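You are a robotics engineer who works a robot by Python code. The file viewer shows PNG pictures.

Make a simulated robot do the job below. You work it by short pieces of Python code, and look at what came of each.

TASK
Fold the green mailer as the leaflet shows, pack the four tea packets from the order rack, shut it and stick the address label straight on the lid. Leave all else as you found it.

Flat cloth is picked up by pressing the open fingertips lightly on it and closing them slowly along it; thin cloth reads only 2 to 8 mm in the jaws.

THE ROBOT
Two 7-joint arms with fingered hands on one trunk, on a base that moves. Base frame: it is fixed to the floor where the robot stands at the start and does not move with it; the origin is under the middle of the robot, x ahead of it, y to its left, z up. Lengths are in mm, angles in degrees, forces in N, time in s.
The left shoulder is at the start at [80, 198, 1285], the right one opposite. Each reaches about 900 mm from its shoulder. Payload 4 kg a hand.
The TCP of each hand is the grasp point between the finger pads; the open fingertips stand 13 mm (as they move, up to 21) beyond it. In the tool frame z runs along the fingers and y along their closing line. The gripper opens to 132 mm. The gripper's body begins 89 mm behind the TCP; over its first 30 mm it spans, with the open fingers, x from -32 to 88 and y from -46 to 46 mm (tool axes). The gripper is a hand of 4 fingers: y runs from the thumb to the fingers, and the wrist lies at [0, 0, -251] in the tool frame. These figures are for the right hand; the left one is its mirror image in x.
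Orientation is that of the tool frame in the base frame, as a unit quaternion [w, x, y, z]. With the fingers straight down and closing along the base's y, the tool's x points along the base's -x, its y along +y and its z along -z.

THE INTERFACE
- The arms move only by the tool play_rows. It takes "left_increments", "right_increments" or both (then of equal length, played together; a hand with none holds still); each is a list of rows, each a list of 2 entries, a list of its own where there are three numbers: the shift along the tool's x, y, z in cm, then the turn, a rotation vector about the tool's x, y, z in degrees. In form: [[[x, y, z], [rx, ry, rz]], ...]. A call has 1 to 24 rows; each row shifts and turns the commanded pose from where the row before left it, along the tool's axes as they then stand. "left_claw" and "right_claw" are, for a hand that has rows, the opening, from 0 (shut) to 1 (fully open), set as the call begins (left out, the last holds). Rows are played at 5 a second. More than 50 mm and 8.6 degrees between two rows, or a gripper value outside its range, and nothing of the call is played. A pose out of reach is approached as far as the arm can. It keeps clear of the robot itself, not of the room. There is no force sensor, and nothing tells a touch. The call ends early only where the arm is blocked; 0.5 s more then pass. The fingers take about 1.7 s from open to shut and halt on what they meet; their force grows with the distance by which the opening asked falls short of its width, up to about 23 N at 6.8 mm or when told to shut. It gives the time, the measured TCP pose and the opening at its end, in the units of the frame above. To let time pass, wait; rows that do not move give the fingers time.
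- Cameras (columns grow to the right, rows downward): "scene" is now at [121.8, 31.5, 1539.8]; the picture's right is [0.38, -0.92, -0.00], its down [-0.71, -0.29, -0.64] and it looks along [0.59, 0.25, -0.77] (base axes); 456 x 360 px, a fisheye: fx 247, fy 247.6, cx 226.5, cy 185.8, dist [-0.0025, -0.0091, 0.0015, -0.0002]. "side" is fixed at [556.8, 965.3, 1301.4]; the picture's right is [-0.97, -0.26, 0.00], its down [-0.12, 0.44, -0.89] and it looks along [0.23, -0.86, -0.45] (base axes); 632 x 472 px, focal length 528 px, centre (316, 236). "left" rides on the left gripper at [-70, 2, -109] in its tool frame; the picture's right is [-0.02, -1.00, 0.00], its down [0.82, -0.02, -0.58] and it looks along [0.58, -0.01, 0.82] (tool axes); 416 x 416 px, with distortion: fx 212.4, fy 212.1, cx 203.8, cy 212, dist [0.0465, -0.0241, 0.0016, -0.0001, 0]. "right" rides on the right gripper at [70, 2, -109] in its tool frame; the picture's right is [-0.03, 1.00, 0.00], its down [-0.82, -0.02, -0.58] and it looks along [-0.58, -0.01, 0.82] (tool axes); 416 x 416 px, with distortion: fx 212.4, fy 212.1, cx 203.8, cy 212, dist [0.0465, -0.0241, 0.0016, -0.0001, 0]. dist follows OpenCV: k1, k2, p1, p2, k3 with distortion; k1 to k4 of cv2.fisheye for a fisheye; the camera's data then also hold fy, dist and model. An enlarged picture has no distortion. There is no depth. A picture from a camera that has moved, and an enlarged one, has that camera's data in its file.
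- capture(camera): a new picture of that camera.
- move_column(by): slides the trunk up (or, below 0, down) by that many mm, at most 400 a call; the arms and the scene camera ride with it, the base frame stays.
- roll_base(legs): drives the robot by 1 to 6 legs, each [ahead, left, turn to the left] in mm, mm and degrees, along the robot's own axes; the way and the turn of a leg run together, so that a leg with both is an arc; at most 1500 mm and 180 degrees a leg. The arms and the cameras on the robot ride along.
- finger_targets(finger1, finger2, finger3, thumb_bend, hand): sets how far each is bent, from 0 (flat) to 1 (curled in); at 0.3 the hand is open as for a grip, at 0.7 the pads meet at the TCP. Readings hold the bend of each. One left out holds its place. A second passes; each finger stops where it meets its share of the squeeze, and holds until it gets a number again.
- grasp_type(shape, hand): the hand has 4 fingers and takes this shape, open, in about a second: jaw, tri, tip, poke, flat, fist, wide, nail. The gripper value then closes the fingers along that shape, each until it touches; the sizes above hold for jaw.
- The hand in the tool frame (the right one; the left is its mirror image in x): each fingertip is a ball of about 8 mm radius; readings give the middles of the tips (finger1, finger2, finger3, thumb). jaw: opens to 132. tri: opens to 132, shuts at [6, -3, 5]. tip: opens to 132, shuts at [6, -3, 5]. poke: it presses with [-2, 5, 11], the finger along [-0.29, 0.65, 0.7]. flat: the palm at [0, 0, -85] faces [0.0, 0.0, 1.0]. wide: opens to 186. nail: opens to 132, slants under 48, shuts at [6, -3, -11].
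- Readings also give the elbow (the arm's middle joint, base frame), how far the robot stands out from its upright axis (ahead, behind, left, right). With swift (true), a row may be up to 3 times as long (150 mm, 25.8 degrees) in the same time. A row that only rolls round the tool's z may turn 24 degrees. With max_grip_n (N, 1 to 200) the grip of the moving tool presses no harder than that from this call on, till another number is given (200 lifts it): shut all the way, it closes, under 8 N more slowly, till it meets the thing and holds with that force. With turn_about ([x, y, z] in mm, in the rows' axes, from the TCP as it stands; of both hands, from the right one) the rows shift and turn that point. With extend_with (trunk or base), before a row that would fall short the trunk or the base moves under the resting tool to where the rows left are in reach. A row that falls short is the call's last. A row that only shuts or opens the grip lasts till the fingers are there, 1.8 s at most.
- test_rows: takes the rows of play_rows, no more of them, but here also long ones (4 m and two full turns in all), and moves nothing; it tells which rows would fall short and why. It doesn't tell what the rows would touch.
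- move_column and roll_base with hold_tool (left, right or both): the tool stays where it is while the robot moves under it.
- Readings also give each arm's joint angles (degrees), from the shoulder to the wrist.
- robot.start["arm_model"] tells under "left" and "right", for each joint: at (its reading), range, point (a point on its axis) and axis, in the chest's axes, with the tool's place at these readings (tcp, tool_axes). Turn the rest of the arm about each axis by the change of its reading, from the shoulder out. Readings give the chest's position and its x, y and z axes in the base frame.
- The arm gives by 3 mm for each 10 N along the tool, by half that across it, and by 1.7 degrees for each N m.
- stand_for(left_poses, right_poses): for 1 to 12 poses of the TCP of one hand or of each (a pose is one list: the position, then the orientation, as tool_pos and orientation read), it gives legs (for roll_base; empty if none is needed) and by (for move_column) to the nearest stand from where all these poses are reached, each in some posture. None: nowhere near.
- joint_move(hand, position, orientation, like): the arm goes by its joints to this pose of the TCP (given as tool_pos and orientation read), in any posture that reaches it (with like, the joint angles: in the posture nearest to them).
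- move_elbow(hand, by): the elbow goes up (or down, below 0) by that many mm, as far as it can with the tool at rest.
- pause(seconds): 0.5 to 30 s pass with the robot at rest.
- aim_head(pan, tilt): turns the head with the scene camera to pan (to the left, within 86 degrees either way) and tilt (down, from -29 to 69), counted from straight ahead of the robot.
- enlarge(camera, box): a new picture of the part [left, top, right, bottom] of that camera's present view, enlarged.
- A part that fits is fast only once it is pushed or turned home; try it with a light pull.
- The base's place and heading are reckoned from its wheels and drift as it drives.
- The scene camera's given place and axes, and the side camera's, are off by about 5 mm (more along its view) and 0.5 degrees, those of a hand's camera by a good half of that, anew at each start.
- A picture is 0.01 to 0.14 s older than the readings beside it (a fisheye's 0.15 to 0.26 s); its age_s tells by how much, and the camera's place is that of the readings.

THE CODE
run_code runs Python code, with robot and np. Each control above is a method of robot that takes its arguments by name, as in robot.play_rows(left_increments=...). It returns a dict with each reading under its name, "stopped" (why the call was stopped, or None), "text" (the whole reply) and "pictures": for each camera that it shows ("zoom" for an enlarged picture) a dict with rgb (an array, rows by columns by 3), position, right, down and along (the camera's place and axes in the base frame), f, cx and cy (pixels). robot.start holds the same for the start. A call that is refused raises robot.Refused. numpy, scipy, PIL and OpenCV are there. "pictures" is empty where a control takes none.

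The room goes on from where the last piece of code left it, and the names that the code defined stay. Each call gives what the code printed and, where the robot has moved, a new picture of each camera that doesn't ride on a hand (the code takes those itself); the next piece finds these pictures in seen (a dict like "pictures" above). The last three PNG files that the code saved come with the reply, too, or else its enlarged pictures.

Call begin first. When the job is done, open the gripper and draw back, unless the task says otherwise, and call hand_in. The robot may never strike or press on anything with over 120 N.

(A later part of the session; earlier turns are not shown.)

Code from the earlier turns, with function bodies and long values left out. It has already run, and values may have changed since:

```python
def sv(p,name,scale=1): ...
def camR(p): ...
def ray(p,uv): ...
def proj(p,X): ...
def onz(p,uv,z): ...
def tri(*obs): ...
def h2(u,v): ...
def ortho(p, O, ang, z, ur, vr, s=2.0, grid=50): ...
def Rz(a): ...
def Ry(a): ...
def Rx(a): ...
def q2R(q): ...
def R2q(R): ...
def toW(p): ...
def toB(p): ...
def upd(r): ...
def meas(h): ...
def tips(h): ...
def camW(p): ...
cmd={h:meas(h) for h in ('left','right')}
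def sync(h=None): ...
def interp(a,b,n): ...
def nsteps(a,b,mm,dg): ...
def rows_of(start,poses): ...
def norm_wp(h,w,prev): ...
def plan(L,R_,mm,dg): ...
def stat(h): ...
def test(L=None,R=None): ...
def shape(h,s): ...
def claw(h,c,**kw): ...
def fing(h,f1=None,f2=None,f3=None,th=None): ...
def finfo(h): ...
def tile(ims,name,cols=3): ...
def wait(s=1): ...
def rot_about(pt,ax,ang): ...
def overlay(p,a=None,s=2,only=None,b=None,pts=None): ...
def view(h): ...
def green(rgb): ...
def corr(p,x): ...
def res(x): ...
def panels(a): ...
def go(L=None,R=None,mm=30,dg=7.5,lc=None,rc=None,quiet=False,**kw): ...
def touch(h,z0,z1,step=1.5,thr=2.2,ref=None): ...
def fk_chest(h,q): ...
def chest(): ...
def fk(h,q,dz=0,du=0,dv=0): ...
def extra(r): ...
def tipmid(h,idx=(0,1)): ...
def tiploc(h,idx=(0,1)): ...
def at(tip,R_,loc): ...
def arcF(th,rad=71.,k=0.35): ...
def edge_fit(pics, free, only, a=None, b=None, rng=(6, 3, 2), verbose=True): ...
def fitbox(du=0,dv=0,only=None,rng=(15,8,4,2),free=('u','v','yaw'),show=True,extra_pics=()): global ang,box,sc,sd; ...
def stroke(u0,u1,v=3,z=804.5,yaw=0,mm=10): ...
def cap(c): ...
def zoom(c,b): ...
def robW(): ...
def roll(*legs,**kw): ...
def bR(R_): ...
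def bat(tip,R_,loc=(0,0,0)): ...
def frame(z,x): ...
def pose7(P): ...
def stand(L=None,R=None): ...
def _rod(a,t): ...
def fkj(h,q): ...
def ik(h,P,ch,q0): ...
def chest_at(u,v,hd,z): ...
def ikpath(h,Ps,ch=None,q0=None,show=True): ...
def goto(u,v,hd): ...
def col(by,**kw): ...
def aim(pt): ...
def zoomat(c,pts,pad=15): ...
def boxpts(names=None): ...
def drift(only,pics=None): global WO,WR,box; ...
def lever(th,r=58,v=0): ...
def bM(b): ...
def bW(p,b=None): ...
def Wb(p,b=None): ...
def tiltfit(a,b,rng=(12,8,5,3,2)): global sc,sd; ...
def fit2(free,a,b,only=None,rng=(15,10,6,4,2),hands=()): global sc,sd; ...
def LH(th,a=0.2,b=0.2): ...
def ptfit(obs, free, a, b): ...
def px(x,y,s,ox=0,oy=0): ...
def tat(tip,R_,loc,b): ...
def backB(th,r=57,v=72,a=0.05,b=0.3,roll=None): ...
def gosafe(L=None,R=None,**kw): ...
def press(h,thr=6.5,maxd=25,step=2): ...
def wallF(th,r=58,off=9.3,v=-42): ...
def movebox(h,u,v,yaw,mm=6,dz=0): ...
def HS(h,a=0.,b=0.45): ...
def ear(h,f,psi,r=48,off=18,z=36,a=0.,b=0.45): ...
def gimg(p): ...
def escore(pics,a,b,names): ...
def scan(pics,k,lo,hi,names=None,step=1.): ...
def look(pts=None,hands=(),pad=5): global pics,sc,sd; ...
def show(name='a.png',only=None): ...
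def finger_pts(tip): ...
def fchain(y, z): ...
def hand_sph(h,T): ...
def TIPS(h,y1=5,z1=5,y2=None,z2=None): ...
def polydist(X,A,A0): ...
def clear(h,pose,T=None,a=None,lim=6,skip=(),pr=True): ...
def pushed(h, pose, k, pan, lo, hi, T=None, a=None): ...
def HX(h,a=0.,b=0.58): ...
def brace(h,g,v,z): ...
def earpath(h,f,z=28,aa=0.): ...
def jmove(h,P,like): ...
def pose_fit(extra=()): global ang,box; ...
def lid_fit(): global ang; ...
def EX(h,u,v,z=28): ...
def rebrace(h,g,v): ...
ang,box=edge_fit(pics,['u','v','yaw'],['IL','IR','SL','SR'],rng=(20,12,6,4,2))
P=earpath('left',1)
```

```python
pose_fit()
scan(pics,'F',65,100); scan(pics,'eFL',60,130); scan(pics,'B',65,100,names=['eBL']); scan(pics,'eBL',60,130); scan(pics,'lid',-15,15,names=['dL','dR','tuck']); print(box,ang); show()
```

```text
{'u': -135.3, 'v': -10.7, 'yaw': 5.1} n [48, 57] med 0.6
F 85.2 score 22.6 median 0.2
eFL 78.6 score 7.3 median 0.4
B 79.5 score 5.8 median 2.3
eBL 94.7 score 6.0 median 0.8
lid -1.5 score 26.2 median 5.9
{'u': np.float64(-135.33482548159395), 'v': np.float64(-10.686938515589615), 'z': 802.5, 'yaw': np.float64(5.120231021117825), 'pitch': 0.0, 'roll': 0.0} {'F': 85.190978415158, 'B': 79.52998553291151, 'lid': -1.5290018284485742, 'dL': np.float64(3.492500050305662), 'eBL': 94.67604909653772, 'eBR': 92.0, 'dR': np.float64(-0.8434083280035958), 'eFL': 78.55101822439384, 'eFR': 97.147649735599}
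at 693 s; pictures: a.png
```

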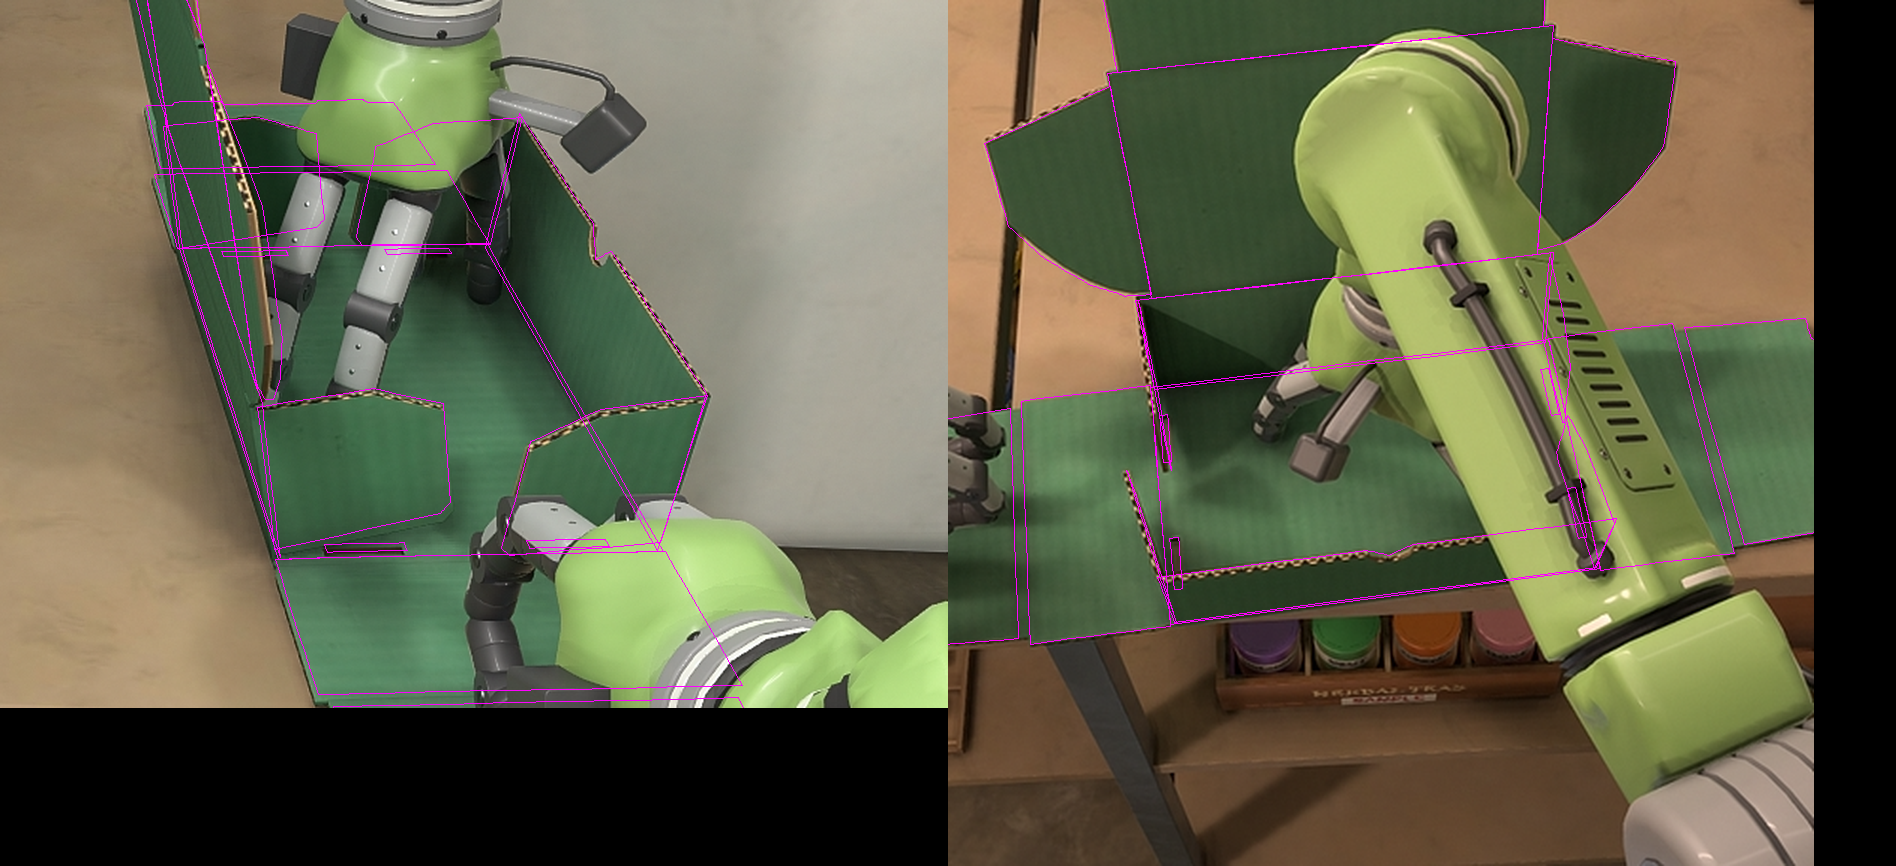

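```python
for v in (92,88,85): print(v,pushed('left',EX('left',-17,v),'eFL','eFL',60,170))
go(L=[EX('left',-17,175)],mm=10,quiet=True); sync('left')
go(L=[EX('left',-17,150)],mm=8); print(Wb(tips('left')))
```

```text
92 (np.float64(130.0), 'f1distTIP', array([-41.,  83.,  32.]), array([-0.6, -0.8, -0.1]))
88 (np.float64(134.0), 'f1distTIP', array([-41.,  79.,  32.]), array([-0.7, -0.7, -0.1]))
85 (np.float64(136.0), 'f1distTIP', array([-41.,  77.,  32.]), array([-0.7, -0.7, -0.1]))
left p [-163.8  142.1  834.4] err [2.3 0.5 1.4] rot [-0.4  0.3  0.2] open 0.0 t 695.7
[[-32.8 148.2  33.6]
 [  3.4 147.8  33.7]
 [  3.3 152.4  26. ]
 [-32.4 153.6  24.7]]
at 696 s; pictures: scene, side
```

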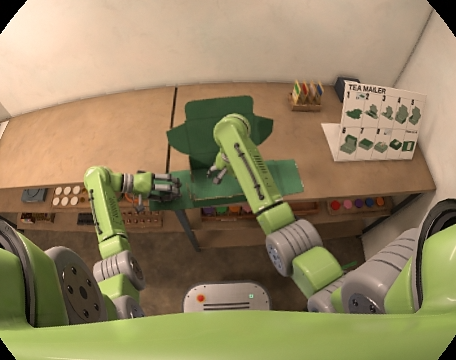

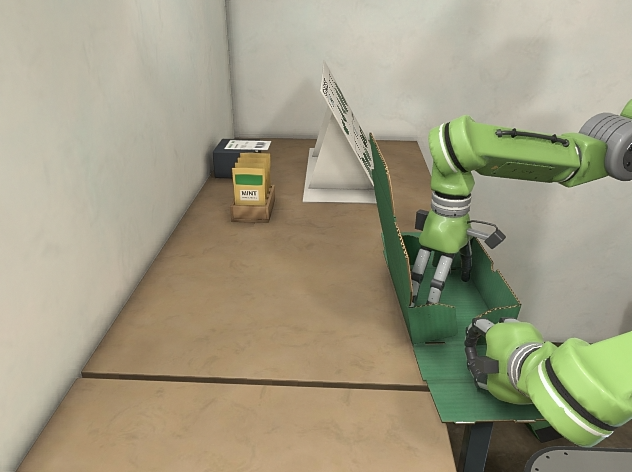

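```python
go(L=[EX('left',-19,130),EX('left',-19,87)],mm=5); wait(0.5); print(Wb(tips('left')))
go(L=[EX('left',-19,110),EX('left',-15,150),EX('left',0,200,45)],mm=10)
look(); pose_fit()
scan(pics,'F',65,100); scan(pics,'eFL',60,130); scan(pics,'B',65,100,names=['eBL']); scan(pics,'eBL',60,130); scan(pics,'lid',-15,15,names=['dL','dR','tuck']); show()
```

```text
left p [-163.1   81.1  833.4] err [-0.7  2.5  0.4] rot [-0.2  0.3  0.2] open 0.0 t 699.0
[[-37.4  87.8  31.9]
 [ -1.4  86.8  32.7]
 [ -1.5  91.5  25. ]
 [-37.2  92.7  23.7]]
left p [-152.8  192.7  850.2] err [ 0.8 -0.1  0.2] rot [-0.5  0.2  0.2] open 0.0 t 702.6
{'u': -134.8, 'v': -10.3, 'yaw': 5.0} n [46, 58] med 0.66
F 85.4 score 21.5 median 0.3
eFL 96.4 score 5.9 median 0.6
B 86.1 score 4.0 median 2.1
eBL 88.2 score 6.9 median 0.6
lid -12.5 score 21.1 median 3.7
at 703 s; pictures: scene, side, a.png
```

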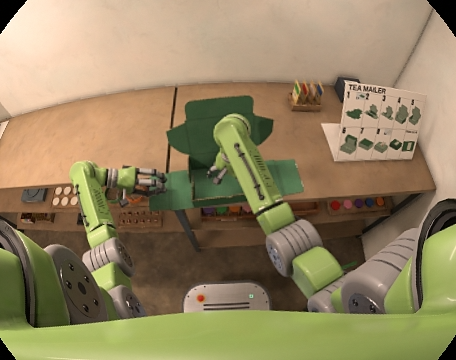

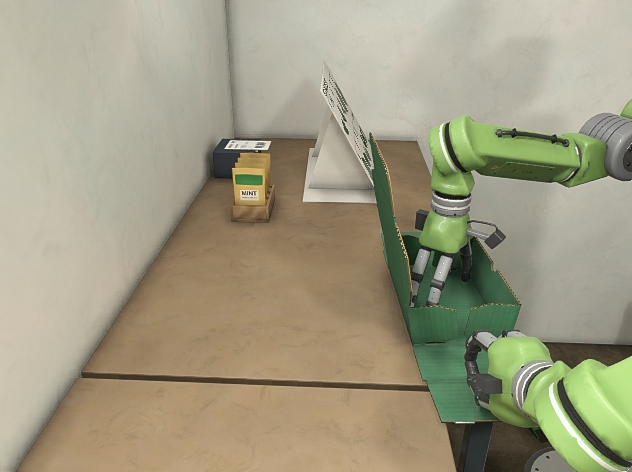

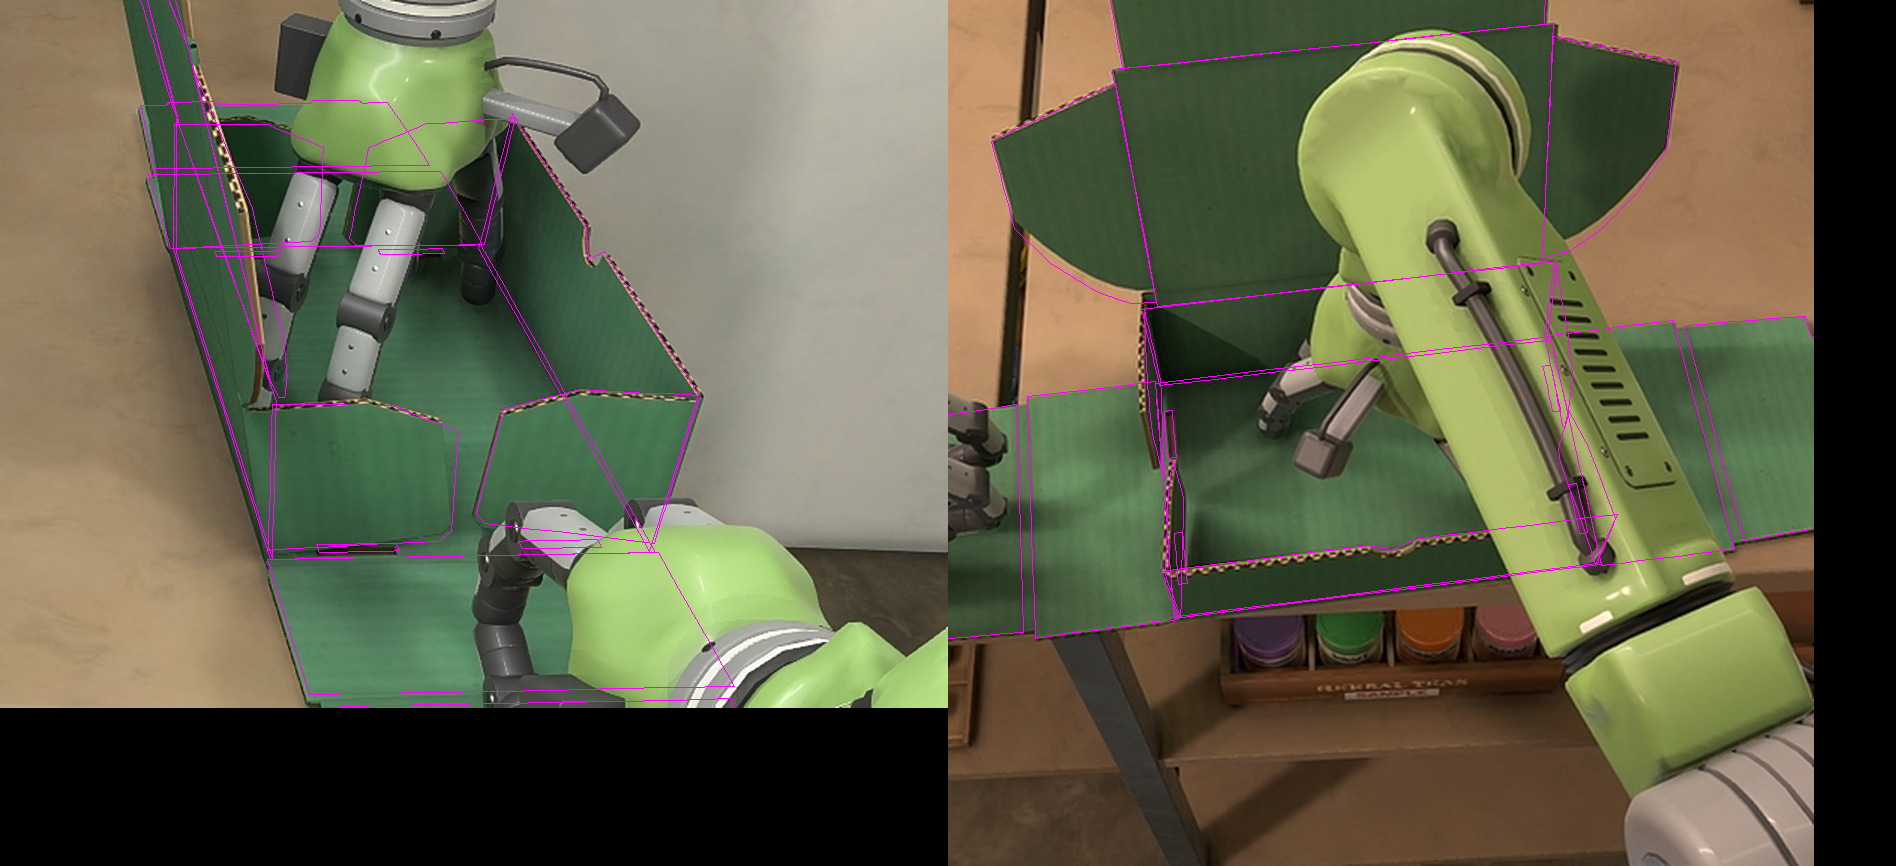

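```python
ang.update(B=79.5,lid=-1.5); scan(pics,'eBL',60,130)
np.set_printoptions(precision=1,suppress=True)
for k in ['eBL','eFL','SL','IL','dL','lid','tuck']: print(k,panels(ang)[k].tolist() if 0 else np.round(panels(ang)[k]).tolist())
print(list(panels(ang).keys()))
for z in (95,90,86,82,78):
    P=EX('left',22,92,z); print(z,pushed('left',P,'B','eBL',70,100)); clear('left',P,a={**ang,'B':89},lim=10)
```

```text
eBL 87.8 score 9.3 median 0.8
eBL [[73.0, 111.0, 2.0], [11.0, 113.0, 13.0], [7.0, 113.0, 18.0], [16.0, 113.0, 63.0], [43.0, 112.0, 71.0], [85.0, 111.0, 66.0]]
eFL [[-73.0, 111.0, 2.0], [-10.0, 104.0, 7.0], [-6.0, 103.0, 11.0], [-10.0, 103.0, 58.0], [-36.0, 106.0, 68.0], [-78.0, 111.0, 68.0]]
SL [[-74.0, 114.0, 0.0], [-74.0, 186.0, 0.0], [74.0, 186.0, 0.0], [74.0, 114.0, 0.0]]
IL [[-70.0, 193.0, 0.0], [-66.0, 263.0, 0.0], [-52.0, 263.0, 0.0], [-50.0, 267.0, 0.0], [-26.0, 267.0, 0.0], [-24.0, 263.0, 0.0], [24.0, 263.0, 0.0], [26.0, 267.0, 0.0], [50.0, 267.0, 0.0], [52.0, 263.0, 0.0], [66.0, 263.0, 0.0], [70.0, 193.0, 0.0]]
dL [[85.0, 103.0, 71.0], [84.0, 117.0, 73.0], [86.0, 133.0, 84.0], [89.0, 152.0, 106.0], [93.0, 165.0, 130.0], [104.0, 165.0, 180.0], [112.0, 103.0, 199.0]]
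lid [[84.0, -103.0, 68.0], [113.0, -103.0, 206.0], [113.0, 103.0, 206.0], [84.0, 103.0, 68.0]]
tuck [[113.0, -99.0, 206.0], [123.0, -99.0, 252.0], [126.0, -93.0, 265.0], [127.0, -79.0, 270.0], [127.0, 79.0, 270.0], [126.0, 93.0, 265.0], [123.0, 99.0, 252.0], [113.0, 99.0, 206.0]]
['base', 'slot1-38', 'slot138', 'slot-1-38', 'slot-138', 'F', 'B', 'lid', 'tuck', 'eFL', 'eBL', 'dL', 'SL', 'IL', 'eFR', 'eBR', 'dR', 'SR', 'IR']
95 (np.float64(75.0), 'f3mid', array([ 42., 114.,  71.]), array([ 0.2,  0. , -1. ]))
  eBL 5.8 f3mid [ 41. 113.  65.] [ 0.1 -0.  -1. ]
90 (np.float64(87.0), 'f3mid', array([ 40., 113.,  66.]), array([ 0., -0., -1.]))
  eBL 0.8 f3mid [ 41. 113.  65.] [ 0.1 -0.  -1. ]
86 (np.float64(96.0), 'f3mid', array([ 42., 113.,  63.]), array([ 0.2, -0.1, -1. ]))
  eBL -3.2 f3mid [ 40. 113.  65.] [ 0.1 -0.1 -1. ]
82 (np.float64(100.0), 'f3mid', array([ 42., 113.,  61.]), array([ 0.2, -0.1, -1. ]))
  eFL 8.8 f4dist [-10. 104.  58.] [-0.8 -0.3 -0.6]; eBL -7.2 f3mid [ 40. 113.  65.] [ 0.  -0.1 -1. ]
78 (np.float64(100.0), 'f3mid', array([ 41., 113.,  61.]), array([ 0.2, -0.3, -0.9]))
  eFL 6.9 f4dist [-10. 104.  58.] [-0.8 -0.4 -0.4]; eBL -9.9 f3mid [ 40. 113.  65.] [-0. -1.  0.]
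at 703 s; pictures: none, as the robot has not moved
```

```python
gosafe(L=[EX('left',10,200,106),EX('left',22,92,106)],mm=15); sync('left')
go(L=[EX('left',22,92,100)],mm=4,quiet=True)
go(L=[EX('left',22,92,86)],mm=3); wait(1); print(Wb(tips('left')))
look(); lid_fit(); show()
```

```text
left p [-120.3   89.3  912.3] err [1.  1.8 1.3] rot [-0.1  0.1 -0.2] open 0.0 t 706.4
left p [-122.9   87.7  895.4] err [-1.5  0.1  4.4] rot [-0.1 -0.2 -0.1] open 0.0 t 708.6
[[ 4.6 91.6 94. ]
 [40.5 89.2 95.1]
 [40.6 95.3 88.5]
 [ 4.9 97.  84.7]]
{'B': 73.9, 'lid': 7.1} n [45, 96] med 0.64
at 710 s; pictures: scene, side, a.png
```

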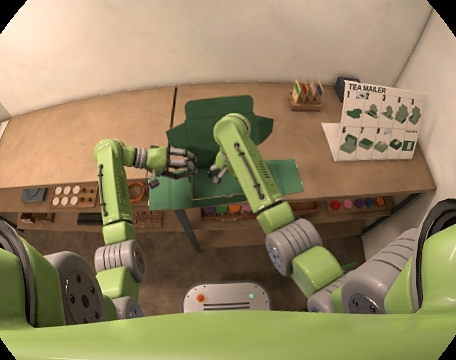

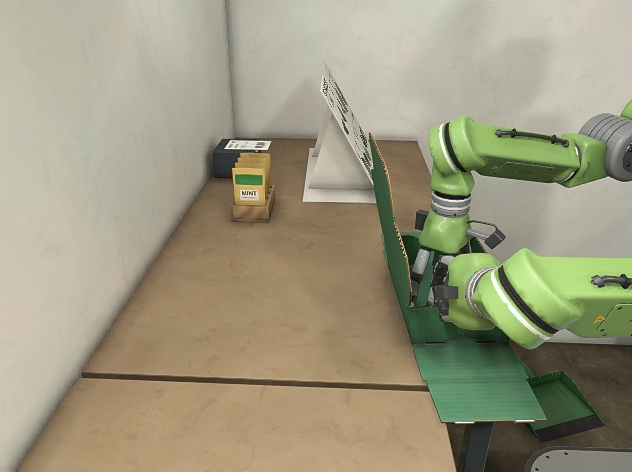

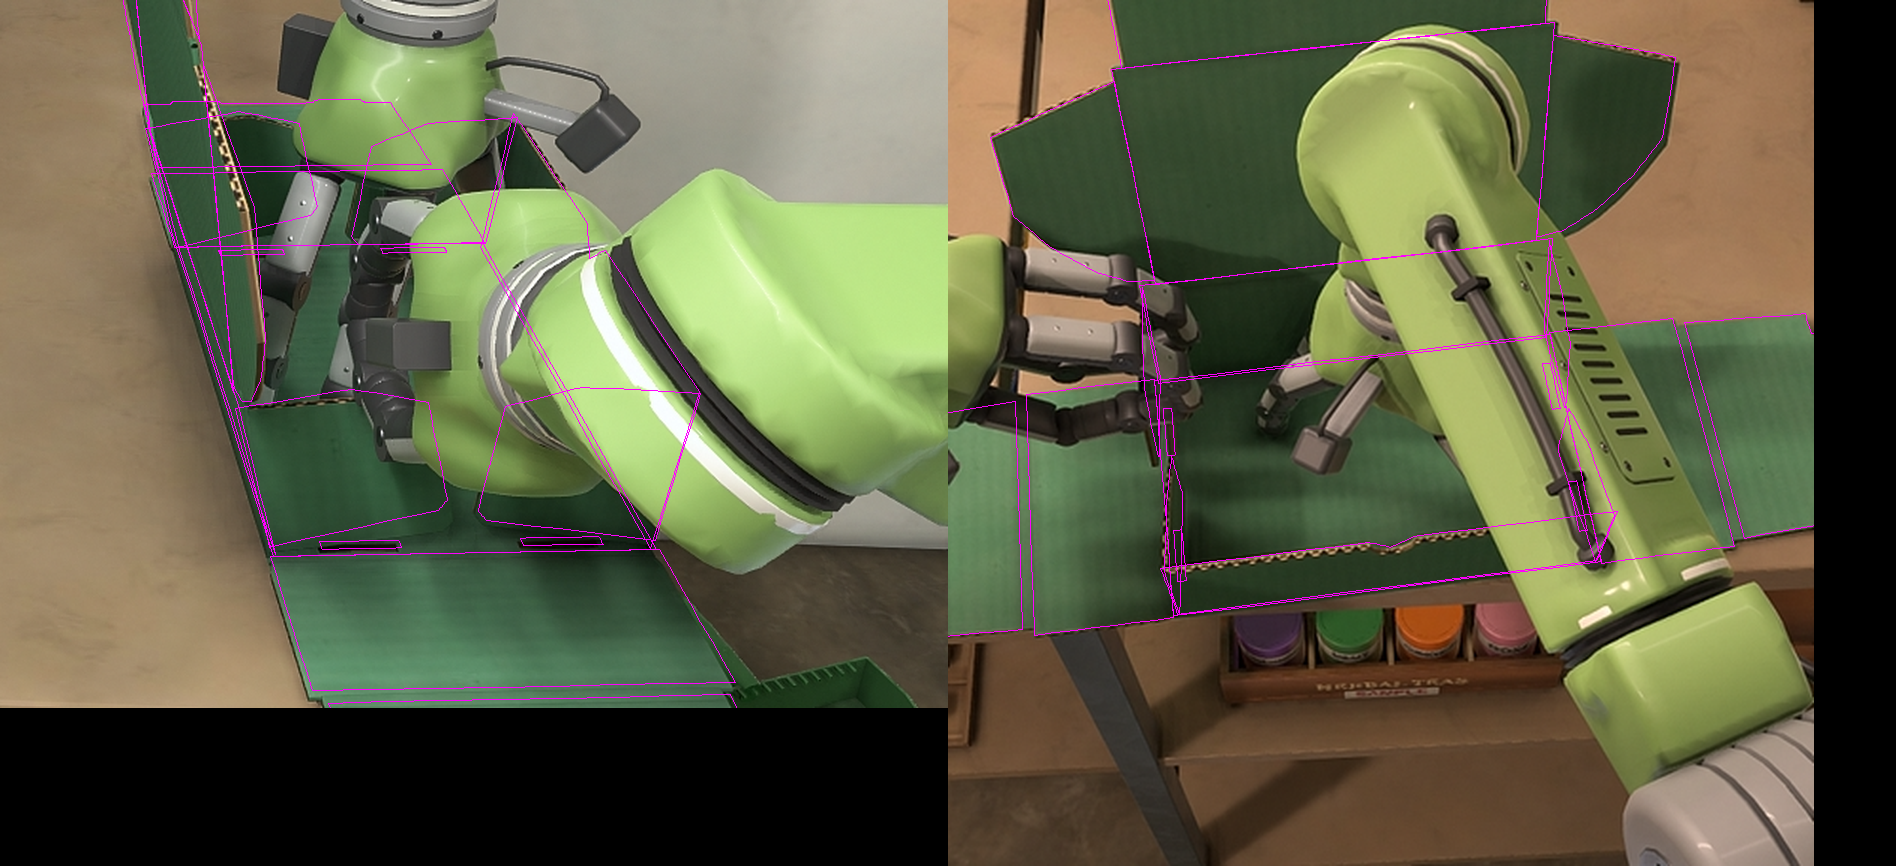

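```python
def Bfit():
    # back wall and lid angles by a joint scan of the cut edges
    P=[zoomat('side',boxpts(['lid','tuck','dL','dR','B']),10),zoomat('scene',boxpts(['lid','tuck','dL','dR','B']),10)]
    best=[]
    for B in np.arange(74,96,1.):
        for t in np.arange(72,100,1.):
            a={**ang,'B':B,'lid':t-B}; best.append((escore(P,a,box,['dL','dR','tuck','eBL']),B,t-B))
    best.sort(reverse=True); ang.update(B=best[0][1],lid=best[0][2]); print('B,lid',[(round(s,1),b,l) for s,b,l in best[:3]]); return P
import time
t=time.time(); Bfit(); print(time.time()-t)
for z in (83,80):
    go(L=[EX('left',22,92,z)],mm=3); wait(0.5); print(Wb(tips('left'))[2:]); P=Bfit()
tile([overlay(P[0],s=1.5),overlay(P[1],s=1.9)],'a.png')
```

```text
B,lid [(np.float32(61.7), np.float64(76.0), np.float64(3.0)), (np.float32(58.2), np.float64(74.0), np.float64(6.0)), (np.float32(58.2), np.float64(82.0), np.float64(-5.0))]
11.270866394042969
left p [-122.1   88.8  893.4] err [-0.7  1.3  5.4] rot [ 0.2 -0.8  0.2] open 0.0 t 710.1
[[39.9 94.4 87.9]
 [ 3.8 96.6 83.4]]
B,lid [(np.float32(67.8), np.float64(74.0), np.float64(6.0)), (np.float32(63.8), np.float64(76.0), np.float64(3.0)), (np.float32(62.8), np.float64(77.0), np.float64(2.0))]
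left p [-121.6   87.7  889.2] err [-0.3  0.1  4.2] rot [ 0.2 -0.8  0.2] open 0.0 t 711.3
[[39.7 92.6 89.6]
 [ 4.1 95.3 79.3]]
B,lid [(np.float32(66.1), np.float64(74.0), np.float64(6.0)), (np.float32(64.8), np.float64(77.0), np.float64(2.0)), (np.float32(58.8), np.float64(76.0), np.float64(3.0))]
at 712 s; pictures: scene, side, a.png
```

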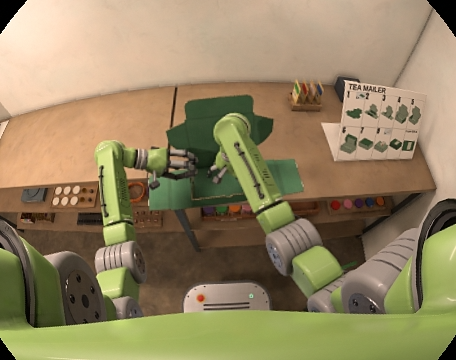

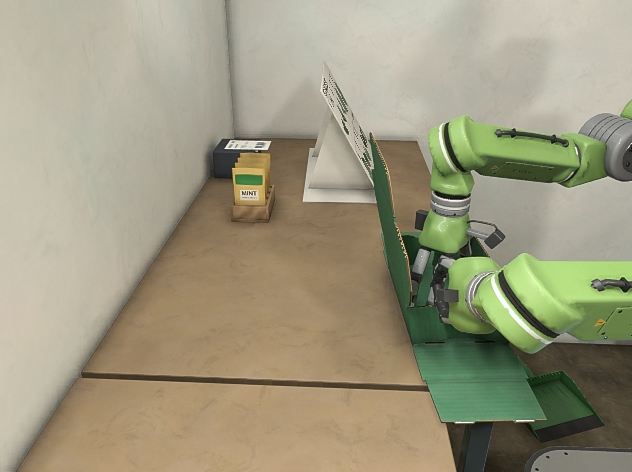

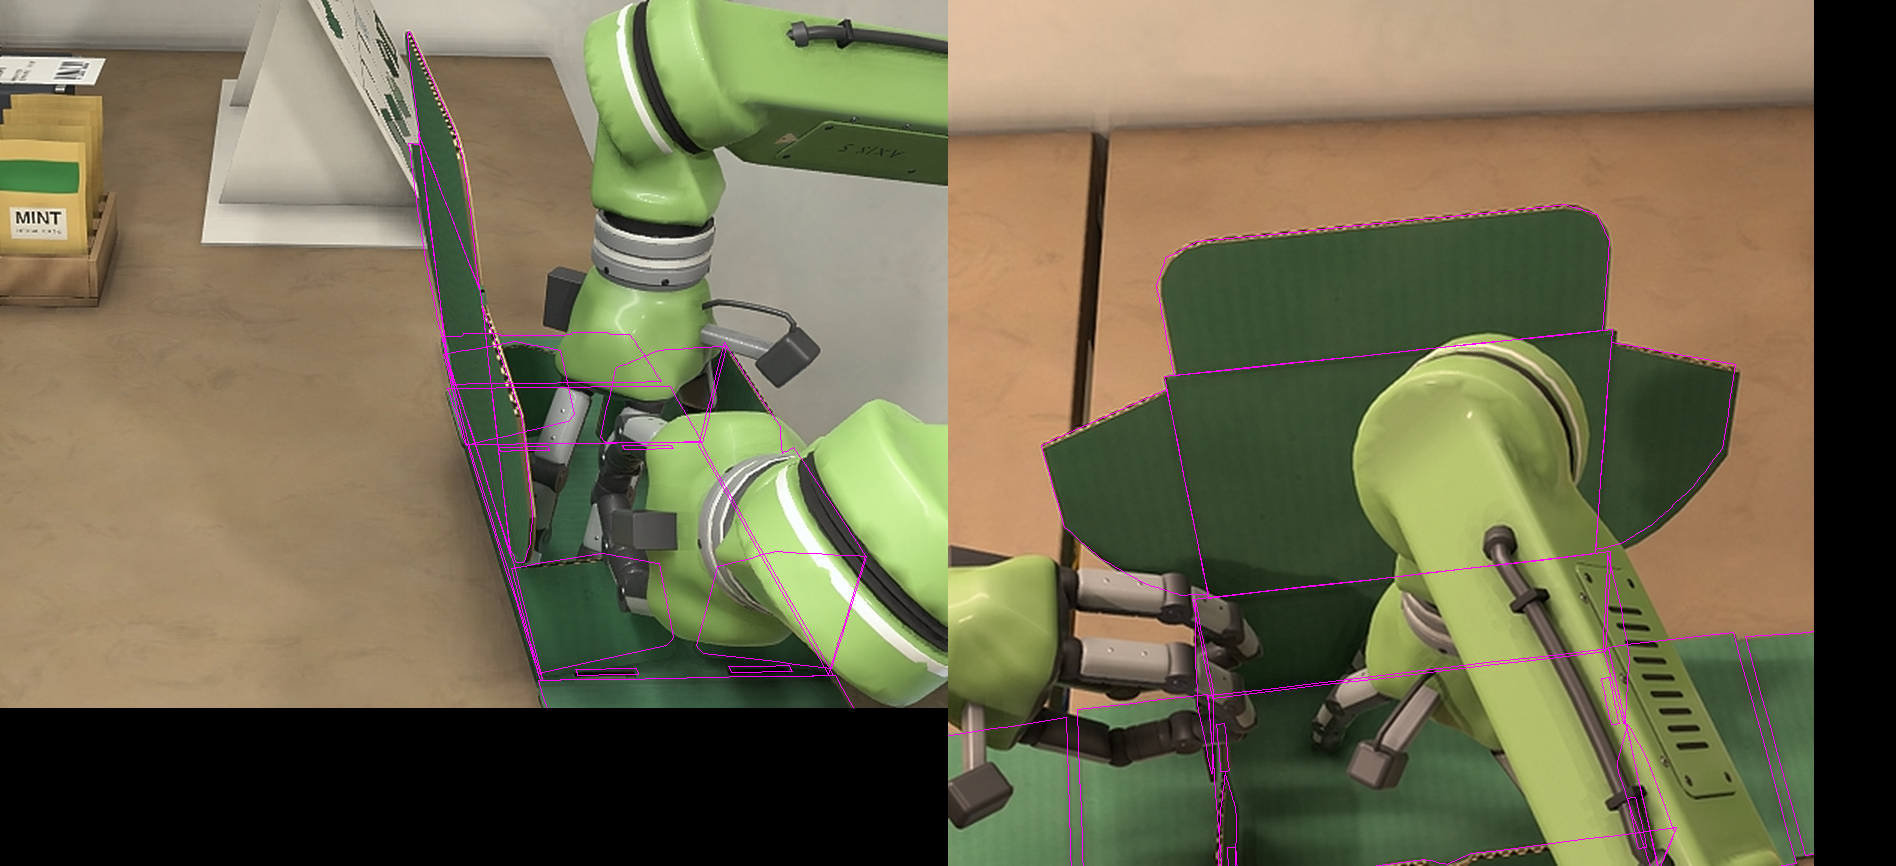

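```python
go(L=[EX('left',22,92,108)],mm=8,quiet=True); sync('left')
go(L=[EX('left',20,200,100)],mm=15); wait(1)
ang.update(B=79.5,lid=-1.5)
def PB(u,v=100,z=45,b=0.4,a=0.): return bat([u,v,z],HX('left',a,b),[0,0,5])
for b in (0.25,0.4,0.58):
  for z in (40,50):
    print('b',b,'z',z)
    for u in (112,105,99):
        B=pushed('left',PB(u,100,z,b),'B','B',70,100); print(u,B[:3] if B else None,end=' ')
        clear('left',PB(u,100,z,b),a={**ang,'B':max(B[0]+1,79.5) if B else 79.5},lim=8,skip=('B',))
```

```text
left p [-132.9  196.1  904.1] err [-0.1  1.2 -0.9] rot [0.  0.2 0.2] open 0.0 t 715.6
b 0.25 z 40
112 (np.float64(80.0), 'f1mid', array([ 85., 109.,  68.]))   lid 0.8 f1mid [ 84. 103.  68.] [-0.9 -0.2  0.2]; eBL 1.0 f1mid [ 83. 112.  66.] [-0.9  0.2 -0.2]; dL -3.0 f1prox [ 86. 132.  91.] [-1.  -0.1  0.2]; table 3.5 f4prox 
105 (np.float64(86.0), 'f1mid', array([ 77., 109.,  69.]))   lid 1.3 f1mid [ 76. 103.  69.] [-0.9 -0.2  0.3]; eBL 1.0 f1mid [ 76. 112.  67.] [-1.   0.2 -0.2]; dL -0.3 f1prox [ 76. 131.  90.] [-1.  -0.1  0.1]; SL 7.2 f4prox [ 74. 152.  -1.] [-0.7  0.  -0.7]; table 3.5 f4prox 
99 (np.float64(92.0), 'f4dist', array([ 72., 111.,  25.]))   lid 2.6 f1mid [ 69. 103.  69.] [-0.9 -0.2  0.2]; eBL 0.2 f4dist [ 71. 112.  22.] [-1.  -0.3 -0.1]; dL 2.4 f1mid [ 68. 111.  73.] [-1.  -0.1  0.1]; SL 3.3 f4prox [ 74. 152.  -1.] [-0.5  0.  -0.8]; table 3.5 f4prox 
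b 0.25 z 50
112 (np.float64(80.0), 'f1dist', array([ 85., 103.,  68.]))   lid -1.0 f1mid [ 85. 103.  78.] [-0.9 -0.3  0.2]; eBL 4.0 f1dist [ 83. 112.  66.] [-0.8  0.6 -0.1]; dL -4.9 f1prox [ 88. 132. 100.] [-1.  -0.1  0.2]
105 (np.float64(86.0), 'f1dist', array([ 77., 103.,  68.]))   lid 0.3 f1mid [ 77. 103.  77.] [-1.  -0.2  0.1]; eBL 2.9 f4dist [ 75. 112.  36.] [-1.   0.   0.1]; dL -1.1 f1prox [ 77. 131. 100.] [-1.  -0.1  0.1]
99 (np.float64(91.0), 'f4dist', array([ 72., 111.,  35.]))   lid 1.0 f1dist [ 70. 103.  72.] [-1.  -0.1 -0. ]; eBL 0.1 f4dist [ 71. 112.  35.] [-1.   0.1 -0. ]; dL 0.9 f1mid [ 70. 105.  76.] [-1.  -0.1 -0. ]
b 0.4 z 40
112 (np.float64(80.0), 'f1mid', array([ 85., 105.,  68.]))   lid -0.2 f1mid [ 84. 103.  72.] [-1.  -0.2  0.2]; eBL 2.8 f1mid [ 83. 112.  66.] [-0.8  0.5 -0.3]; dL -4.4 f1prox [ 87. 145.  99.] [-1.  -0.1  0.2]
105 (np.float64(86.0), 'f1mid', array([ 77., 105.,  69.]))   lid 0.5 f1mid [ 76. 103.  71.] [-1.  -0.2  0.1]; eBL 2.5 f1mid [ 76. 112.  67.] [-0.8  0.3 -0.5]; dL -1.1 f1prox [ 77. 124.  94.] [-1.  -0.1  0.1]
99 (np.float64(92.0), 'f4dist', array([ 72., 112.,  27.]))   lid 2.0 f1mid [ 69. 103.  70.] [-1.  -0.1 -0. ]; eBL 0.4 f4dist [ 71. 112.  26.] [-1.  -0.1 -0.1]; dL 2.0 f1mid [ 69. 107.  73.] [-1.  -0.1 -0. ]
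b 0.4 z 50
112 (np.float64(80.0), 'f1dist', array([ 85., 101.,  68.]))   lid -2.0 f1mid [ 86. 103.  81.] [-1.  -0.2  0.2]; eBL 5.5 f4dist [ 79. 112.  42.] [-1.   0.1  0.2]; dL -6.3 f1prox [ 88. 153. 111.] [-1.  -0.1  0.2]
105 (np.float64(86.0), 'f1dist', array([ 77., 101.,  69.]))   lid -0.3 f1mid [ 77. 103.  81.] [-1.  -0.2  0.1]; eBL 2.9 f4dist [ 75. 112.  38.] [-1.  -0.1  0.1]; dL -1.8 f1prox [ 78. 124. 104.] [-1.  -0.1  0.1]
99 (np.float64(91.0), 'f4dist', array([ 72., 112.,  37.]))   lid 0.8 f1mid [ 70. 102.  76.] [-1.  0. -0.]; eBL 0.2 f4dist [ 71. 112.  37.] [-1.  -0.1 -0. ]; dL 0.8 f1mid [ 70. 104.  80.] [-1.  -0.1 -0. ]
b 0.58 z 40
112 (np.float64(80.0), 'f1mid', array([ 85., 101.,  68.]))   lid -1.8 f1mid [ 86. 103.  79.] [-1.  -0.2  0.2]; eBL 5.3 f1mid [ 83. 112.  66.] [-0.7  0.6 -0.5]; dL -6.8 f1prox [ 89. 155. 112.] [-1.  -0.1  0.2]
105 (np.float64(86.0), 'f1mid', array([ 77., 101.,  69.]))   lid -0.3 f1mid [ 77. 103.  78.] [-1.  -0.2  0.1]; eBL 3.3 f4dist [ 74. 112.  32.] [-1.   0.1  0.1]; dL -1.8 f1prox [ 77. 151. 111.] [-1.  -0.1  0.1]
99 (np.float64(91.0), 'f1mid', array([ 71., 101.,  69.]))   lid 0.5 f1mid [ 70. 103.  74.] [-1.  0. -0.]; eBL 0.2 f4dist [ 71. 112.  31.] [-1.   0.1 -0. ]; dL 0.5 f1mid [ 70. 103.  74.] [-1.  0. -0.]
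b 0.58 z 50
112 (np.float64(80.0), 'f1dist', array([85., 98., 68.]))   lid -3.5 f1mid [ 87. 103.  89.] [-0.9 -0.3  0.2]; eBL 5.2 f4dist [ 80. 112.  43.] [-1.   0.1  0.2]; dL -8.9 f1prox [ 90. 162. 125.] [-0.9 -0.2  0.3]
105 (np.float64(86.0), 'f1dist', array([77., 98., 68.]))   lid -1.1 f1mid [ 78. 103.  88.] [-1.  -0.2  0.1]; eBL 2.8 f4dist [ 75. 112.  42.] [-1.   0.1  0.1]; dL -2.6 f1prox [ 77. 159. 124.] [-1.  -0.1  0.1]
99 (np.float64(91.0), 'f4dist', array([ 72., 111.,  41.]))   lid 0.6 f1mid [ 70. 103.  84.] [-1.  0. -0.]; eBL 0.5 f4dist [ 71. 112.  41.] [-1.   0.1 -0. ]; dL 0.6 f1mid [ 70. 103.  84.] [-1.  0. -0.]
at 717 s; pictures: scene, side
```

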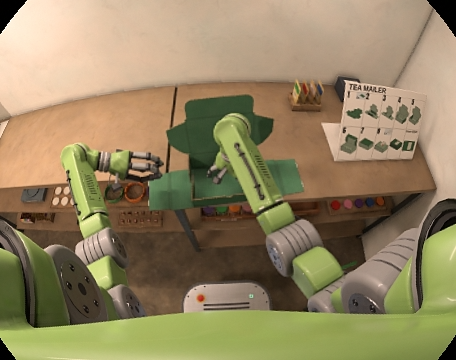

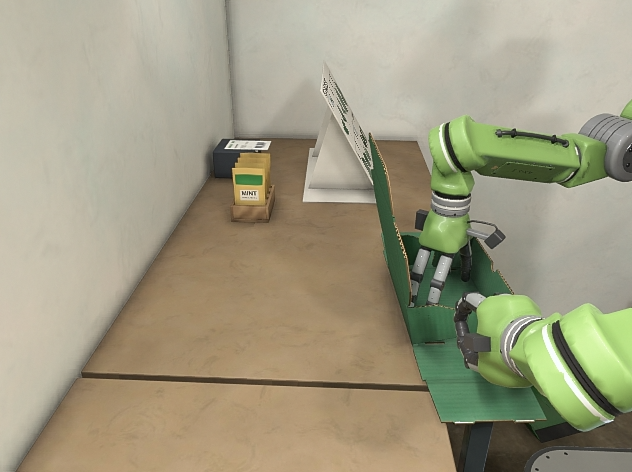

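```python
rebrace('right',-38,10)
gosafe(L=[PB(70,230,70,0.45),PB(120,200,48,0.33)],mm=15); sync('left')
gosafe(L=[PB(120,100,43,0.3)],mm=10)
go(L=[PB(98,100,43,0.3)],mm=3); wait(1); print(Wb(tips('left')))
look(); show()
```

```text
[(818.5, 1.2), (816.5, -0.8), (814.5, 3.0), (812.5, 3.6), (810.5, 5.3), (808.5, 4.6), (806.5, 6.3), (804.5, 8.6)]
[[ 33.6  78.5   6.1]
 [ 61.4  57.    5.4]
 [-29.5 -60.5   5.2]
 [-59.2 -38.3   5.6]]
Traceback (most recent call last):
  File "code108", line 2, in <module>
    gosafe(L=[PB(70,230,70,0.45),PB(120,200,48,0.33)],mm=15); sync('left')
    ~~~~~~^^^^^^^^^^^^^^^^^^^^^^^^^^^^^^^^^^^^^^^^^^^^^^^^^^
  File "code66", line 6, in gosafe
    if 'every row' not in r['text']: raise RuntimeError(r['text'])
                                     ^^^^^^^^^^^^^^^^^^^^^^^^^^^^^
RuntimeError: left hand would fall short: row 4 (row 4: the arm is stretched; short by 15.0 mm and 1.0 degrees; the last pose is in reach with the trunk moved by -150.0 mm; with extend_with the robot looks for a place from which the rows are in reach)
left fingertips at the last pose, as now bent (base frame): [[574.0, 422.0, 854.0], [609.0, 430.0, 858.0], [607.0, 437.0, 852.0], [573.0, 426.0, 845.0]]
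at 726 s; pictures: scene, side
```

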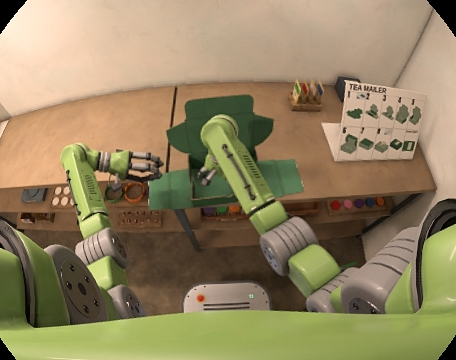

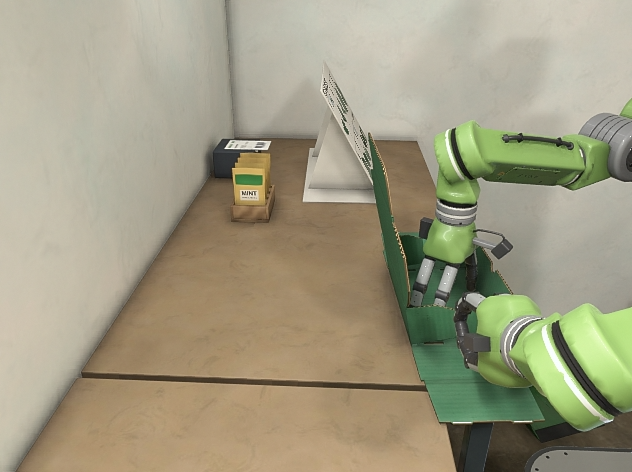

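```python
Ps=[PB(70,230,70,0.45),PB(120,200,48,0.33),PB(120,100,43,0.3),PB(98,100,43,0.3)]
ch=chest(); ch2=(ch[0]+[0,0,-70],ch[1]); ikpath('left',Ps,ch2); ikpath('right',[cmd['right'],brace('right',-38,-45,5),brace('right',38,-45,5)],ch2)
def unbrace(h,dz=24,c=0.8):
    go(**{h[0].upper():[(cmd[h][0]+[0,0,dz],None)]},mm=8,quiet=True); sync(h); claw(h,c)
def dobrace(h,g,v):
    k=h[0].upper(); go(**{k:[brace(h,g,v,18)]},quiet=True); sync(h)
    go(**{k:[brace(h,g,v,13)],k.lower()+'c':1.0},quiet=True); wait(0.7); press(h,8); print(Wb(tips(h)))
unbrace('right'); col(-70,hold_tool='both'); aim(bW([0,0,30])); dobrace('right',-38,10)
gosafe(L=Ps[:2],mm=15); sync('left')
gosafe(L=[Ps[2]],mm=10)
go(L=[Ps[3]],mm=3); wait(1); print(Wb(tips('left')))
look(); show()
```

```text
[  30.   15.   45.   30.  124. -148.  -40.] e 0.0 J3 [-514.  226. 1061.] J4 [-371.  307. 1011.] J6 [-106.  458.  978.]
[  26.   37.   19.   23.  117. -133.  -58.] e 0.2 J3 [-462.  247. 1089.] J4 [-318.  316. 1025.] J6 [-55. 442. 931.]
[  16.   27.   25.   30.  113. -121.  -60.] e 0.0 J3 [-481.  224. 1073.] J4 [-332.  265.  998.] J6 [-46. 344. 919.]
[  16.   18.   31.   35.  115. -123.  -56.] e 0.0 J3 [-502.  218. 1064.] J4 [-357.  260.  983.] J6 [-68. 342. 919.]
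[ -25.   -1.   59.   50.   52. -138.   20.] e 0.1 J3 [-557. -193. 1055.] J4 [-410. -126.  997.] J6 [-136.   -1. 1056.]
[ -18.   -5.   62.   52.   55. -141.   16.] e 0.0 J3 [-569. -196. 1056.] J4 [-416. -147.  995.] J6 [-131.  -55. 1064.]
[ -18.    0.   49.   65.   63. -151.  -52.] e 0.1 J3 [-554. -191. 1055.] J4 [-410. -145.  973.] J6 [-131.  -55. 1064.]
chest [-615.6    8.  1257.5]
[(818.5, 0.5), (816.5, 0.2), (814.5, 0.5), (812.5, 3.3), (810.5, 5.1), (808.5, 7.3), (806.5, 8.1)]
[[ 31.5  83.1   7.2]
 [ 60.5  61.    6.7]
 [-31.7 -56.9   6.8]
 [-60.8 -34.2   7.8]]
left p [-33.6 203.6 853.6] err [-0.4 -0.6  1.5] rot [-0.3 -0.1 -0.2] open 0.0 t 741.5
left p [-24.7 105.  846.1] err [-0.2  0.5 -0.8] rot [0.4 0.  0.1] open 0.0 t 743.8
left p [-46.6 103.  845.7] err [-0.2  0.4 -1.2] rot [0.4 0.1 0.2] open 0.0 t 745.9
[[ 79.7  99.1  46. ]
 [115.5  96.3  50.2]
 [115.6 103.   44.9]
 [ 80.  102.6  36.5]]
at 747 s; pictures: scene, side, a.png
```

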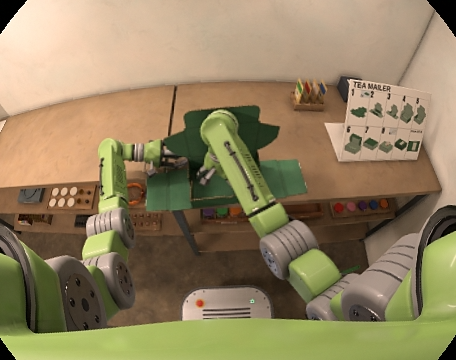

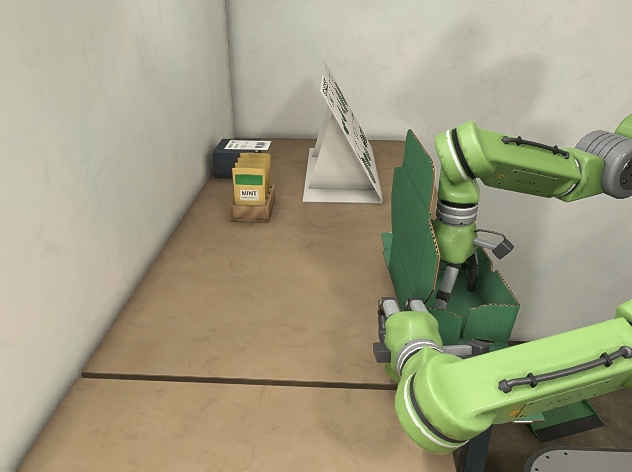

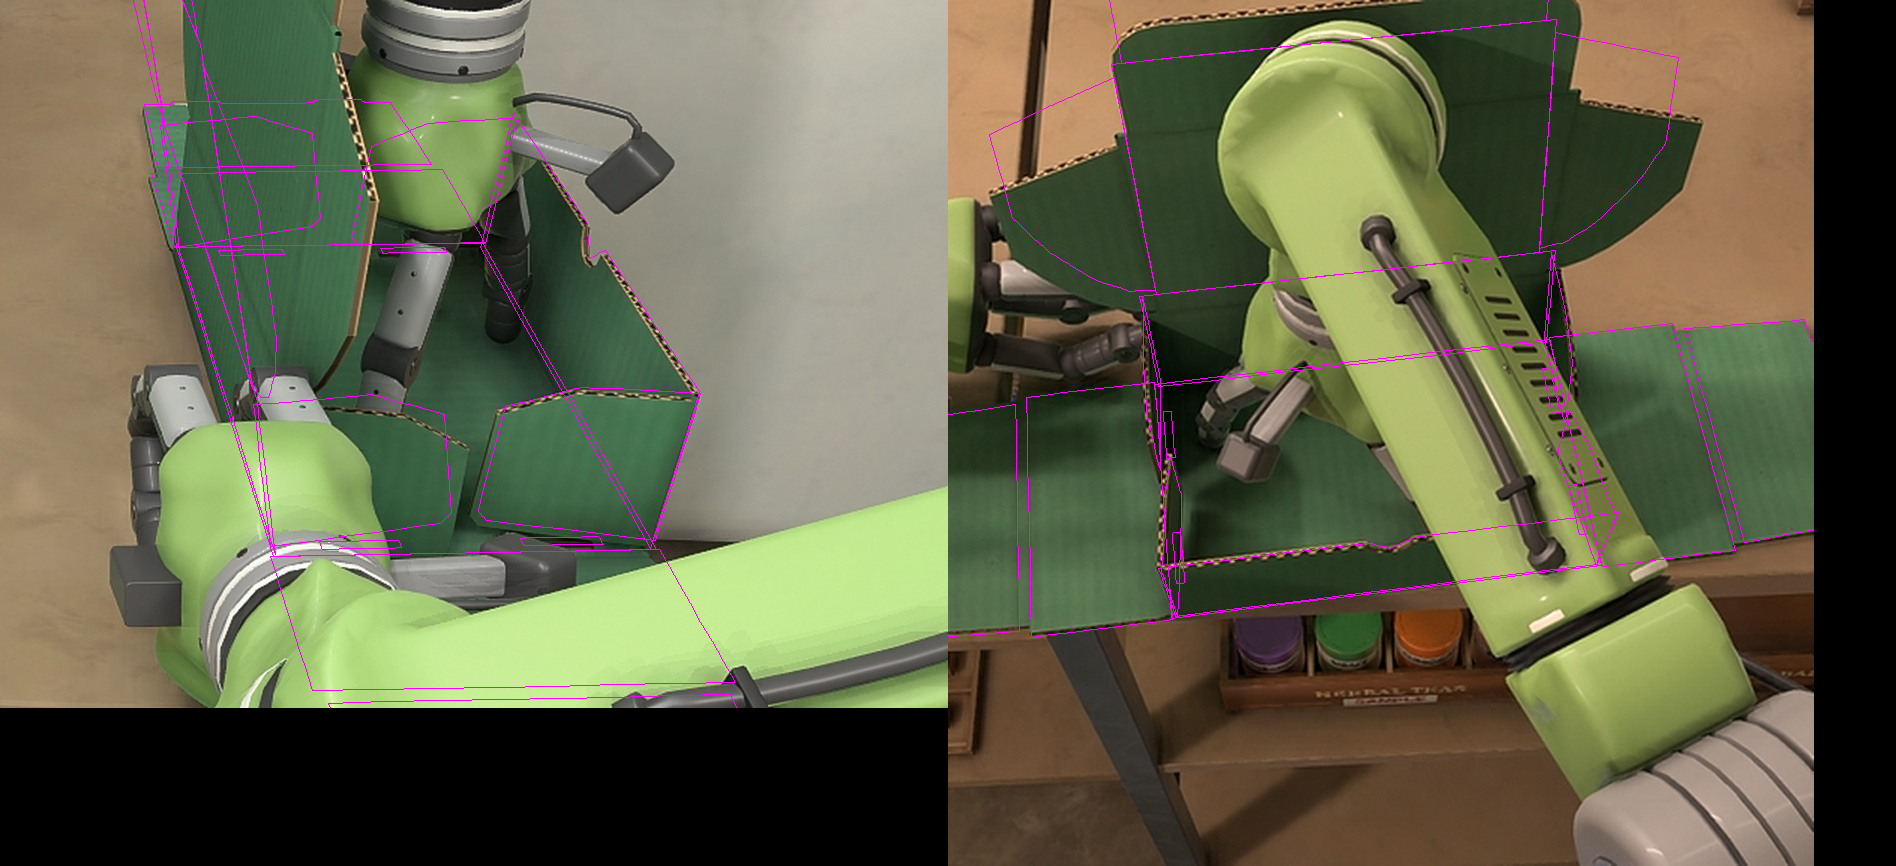

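```python
go(L=[PB(118,100,43,0.3)],mm=4); go(L=[PB(118,200,48,0.33),PB(60,235,75,0.45)],mm=15); wait(1)
look(); pose_fit()
def Bfit(lo=78,hi=96):
    global ang
    P=[zoomat('side',boxpts(['lid','tuck','dL','dR','B']),10),zoomat('scene',boxpts(['lid','tuck','dL','dR','B']),10)]
    best=[]
    for t in np.arange(lo-4,hi+6,1.5):
        a={**ang,'B':t,'lid':0}; best.append((escore(P,a,box,['dR','tuck']),t))
    t=max(best)[1]; ang.update(B=t,lid=0); print('coarse',t)
    return P
P=Bfit(); lid_fit(); scan(pics,'eBL',60,130); scan(pics,'eFL',60,130); scan(pics,'F',75,100); scan(P,'dL',-10,30); print(ang); show()
```

```text
left p [-27.1 104.5 845.3] err [-0.6  0.2 -1.6] rot [0.4 0.1 0. ] open 0.0 t 748.4
left p [-96.1 233.9 878.3] err [-0.1  0.3 -1.3] rot [ 0.3 -0.1  0.2] open 0.0 t 751.3
{'u': -133.9, 'v': -7.2, 'yaw': 4.6} n [32, 77] med 0.3
coarse 87.5
{'B': 84.3, 'lid': 4.8} n [45, 100] med 0.7
eBL 92.2 score 4.4 median 0.9
eFL 100.3 score 5.5 median 1.0
F 85.0 score 19.0 median 0.6
dL 2.1 score 22.3 median 5.1
{'F': 85.02315267427375, 'B': np.float64(84.3307487736254), 'lid': np.float64(4.816225029055296), 'dL': 2.0676933329481844, 'eBL': 92.1929752828898, 'eBR': 92.0, 'dR': np.float64(-0.8434083280035958), 'eFL': 100.32625664587947, 'eFR': 97.147649735599}
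at 752 s; pictures: scene, side, a.png
```

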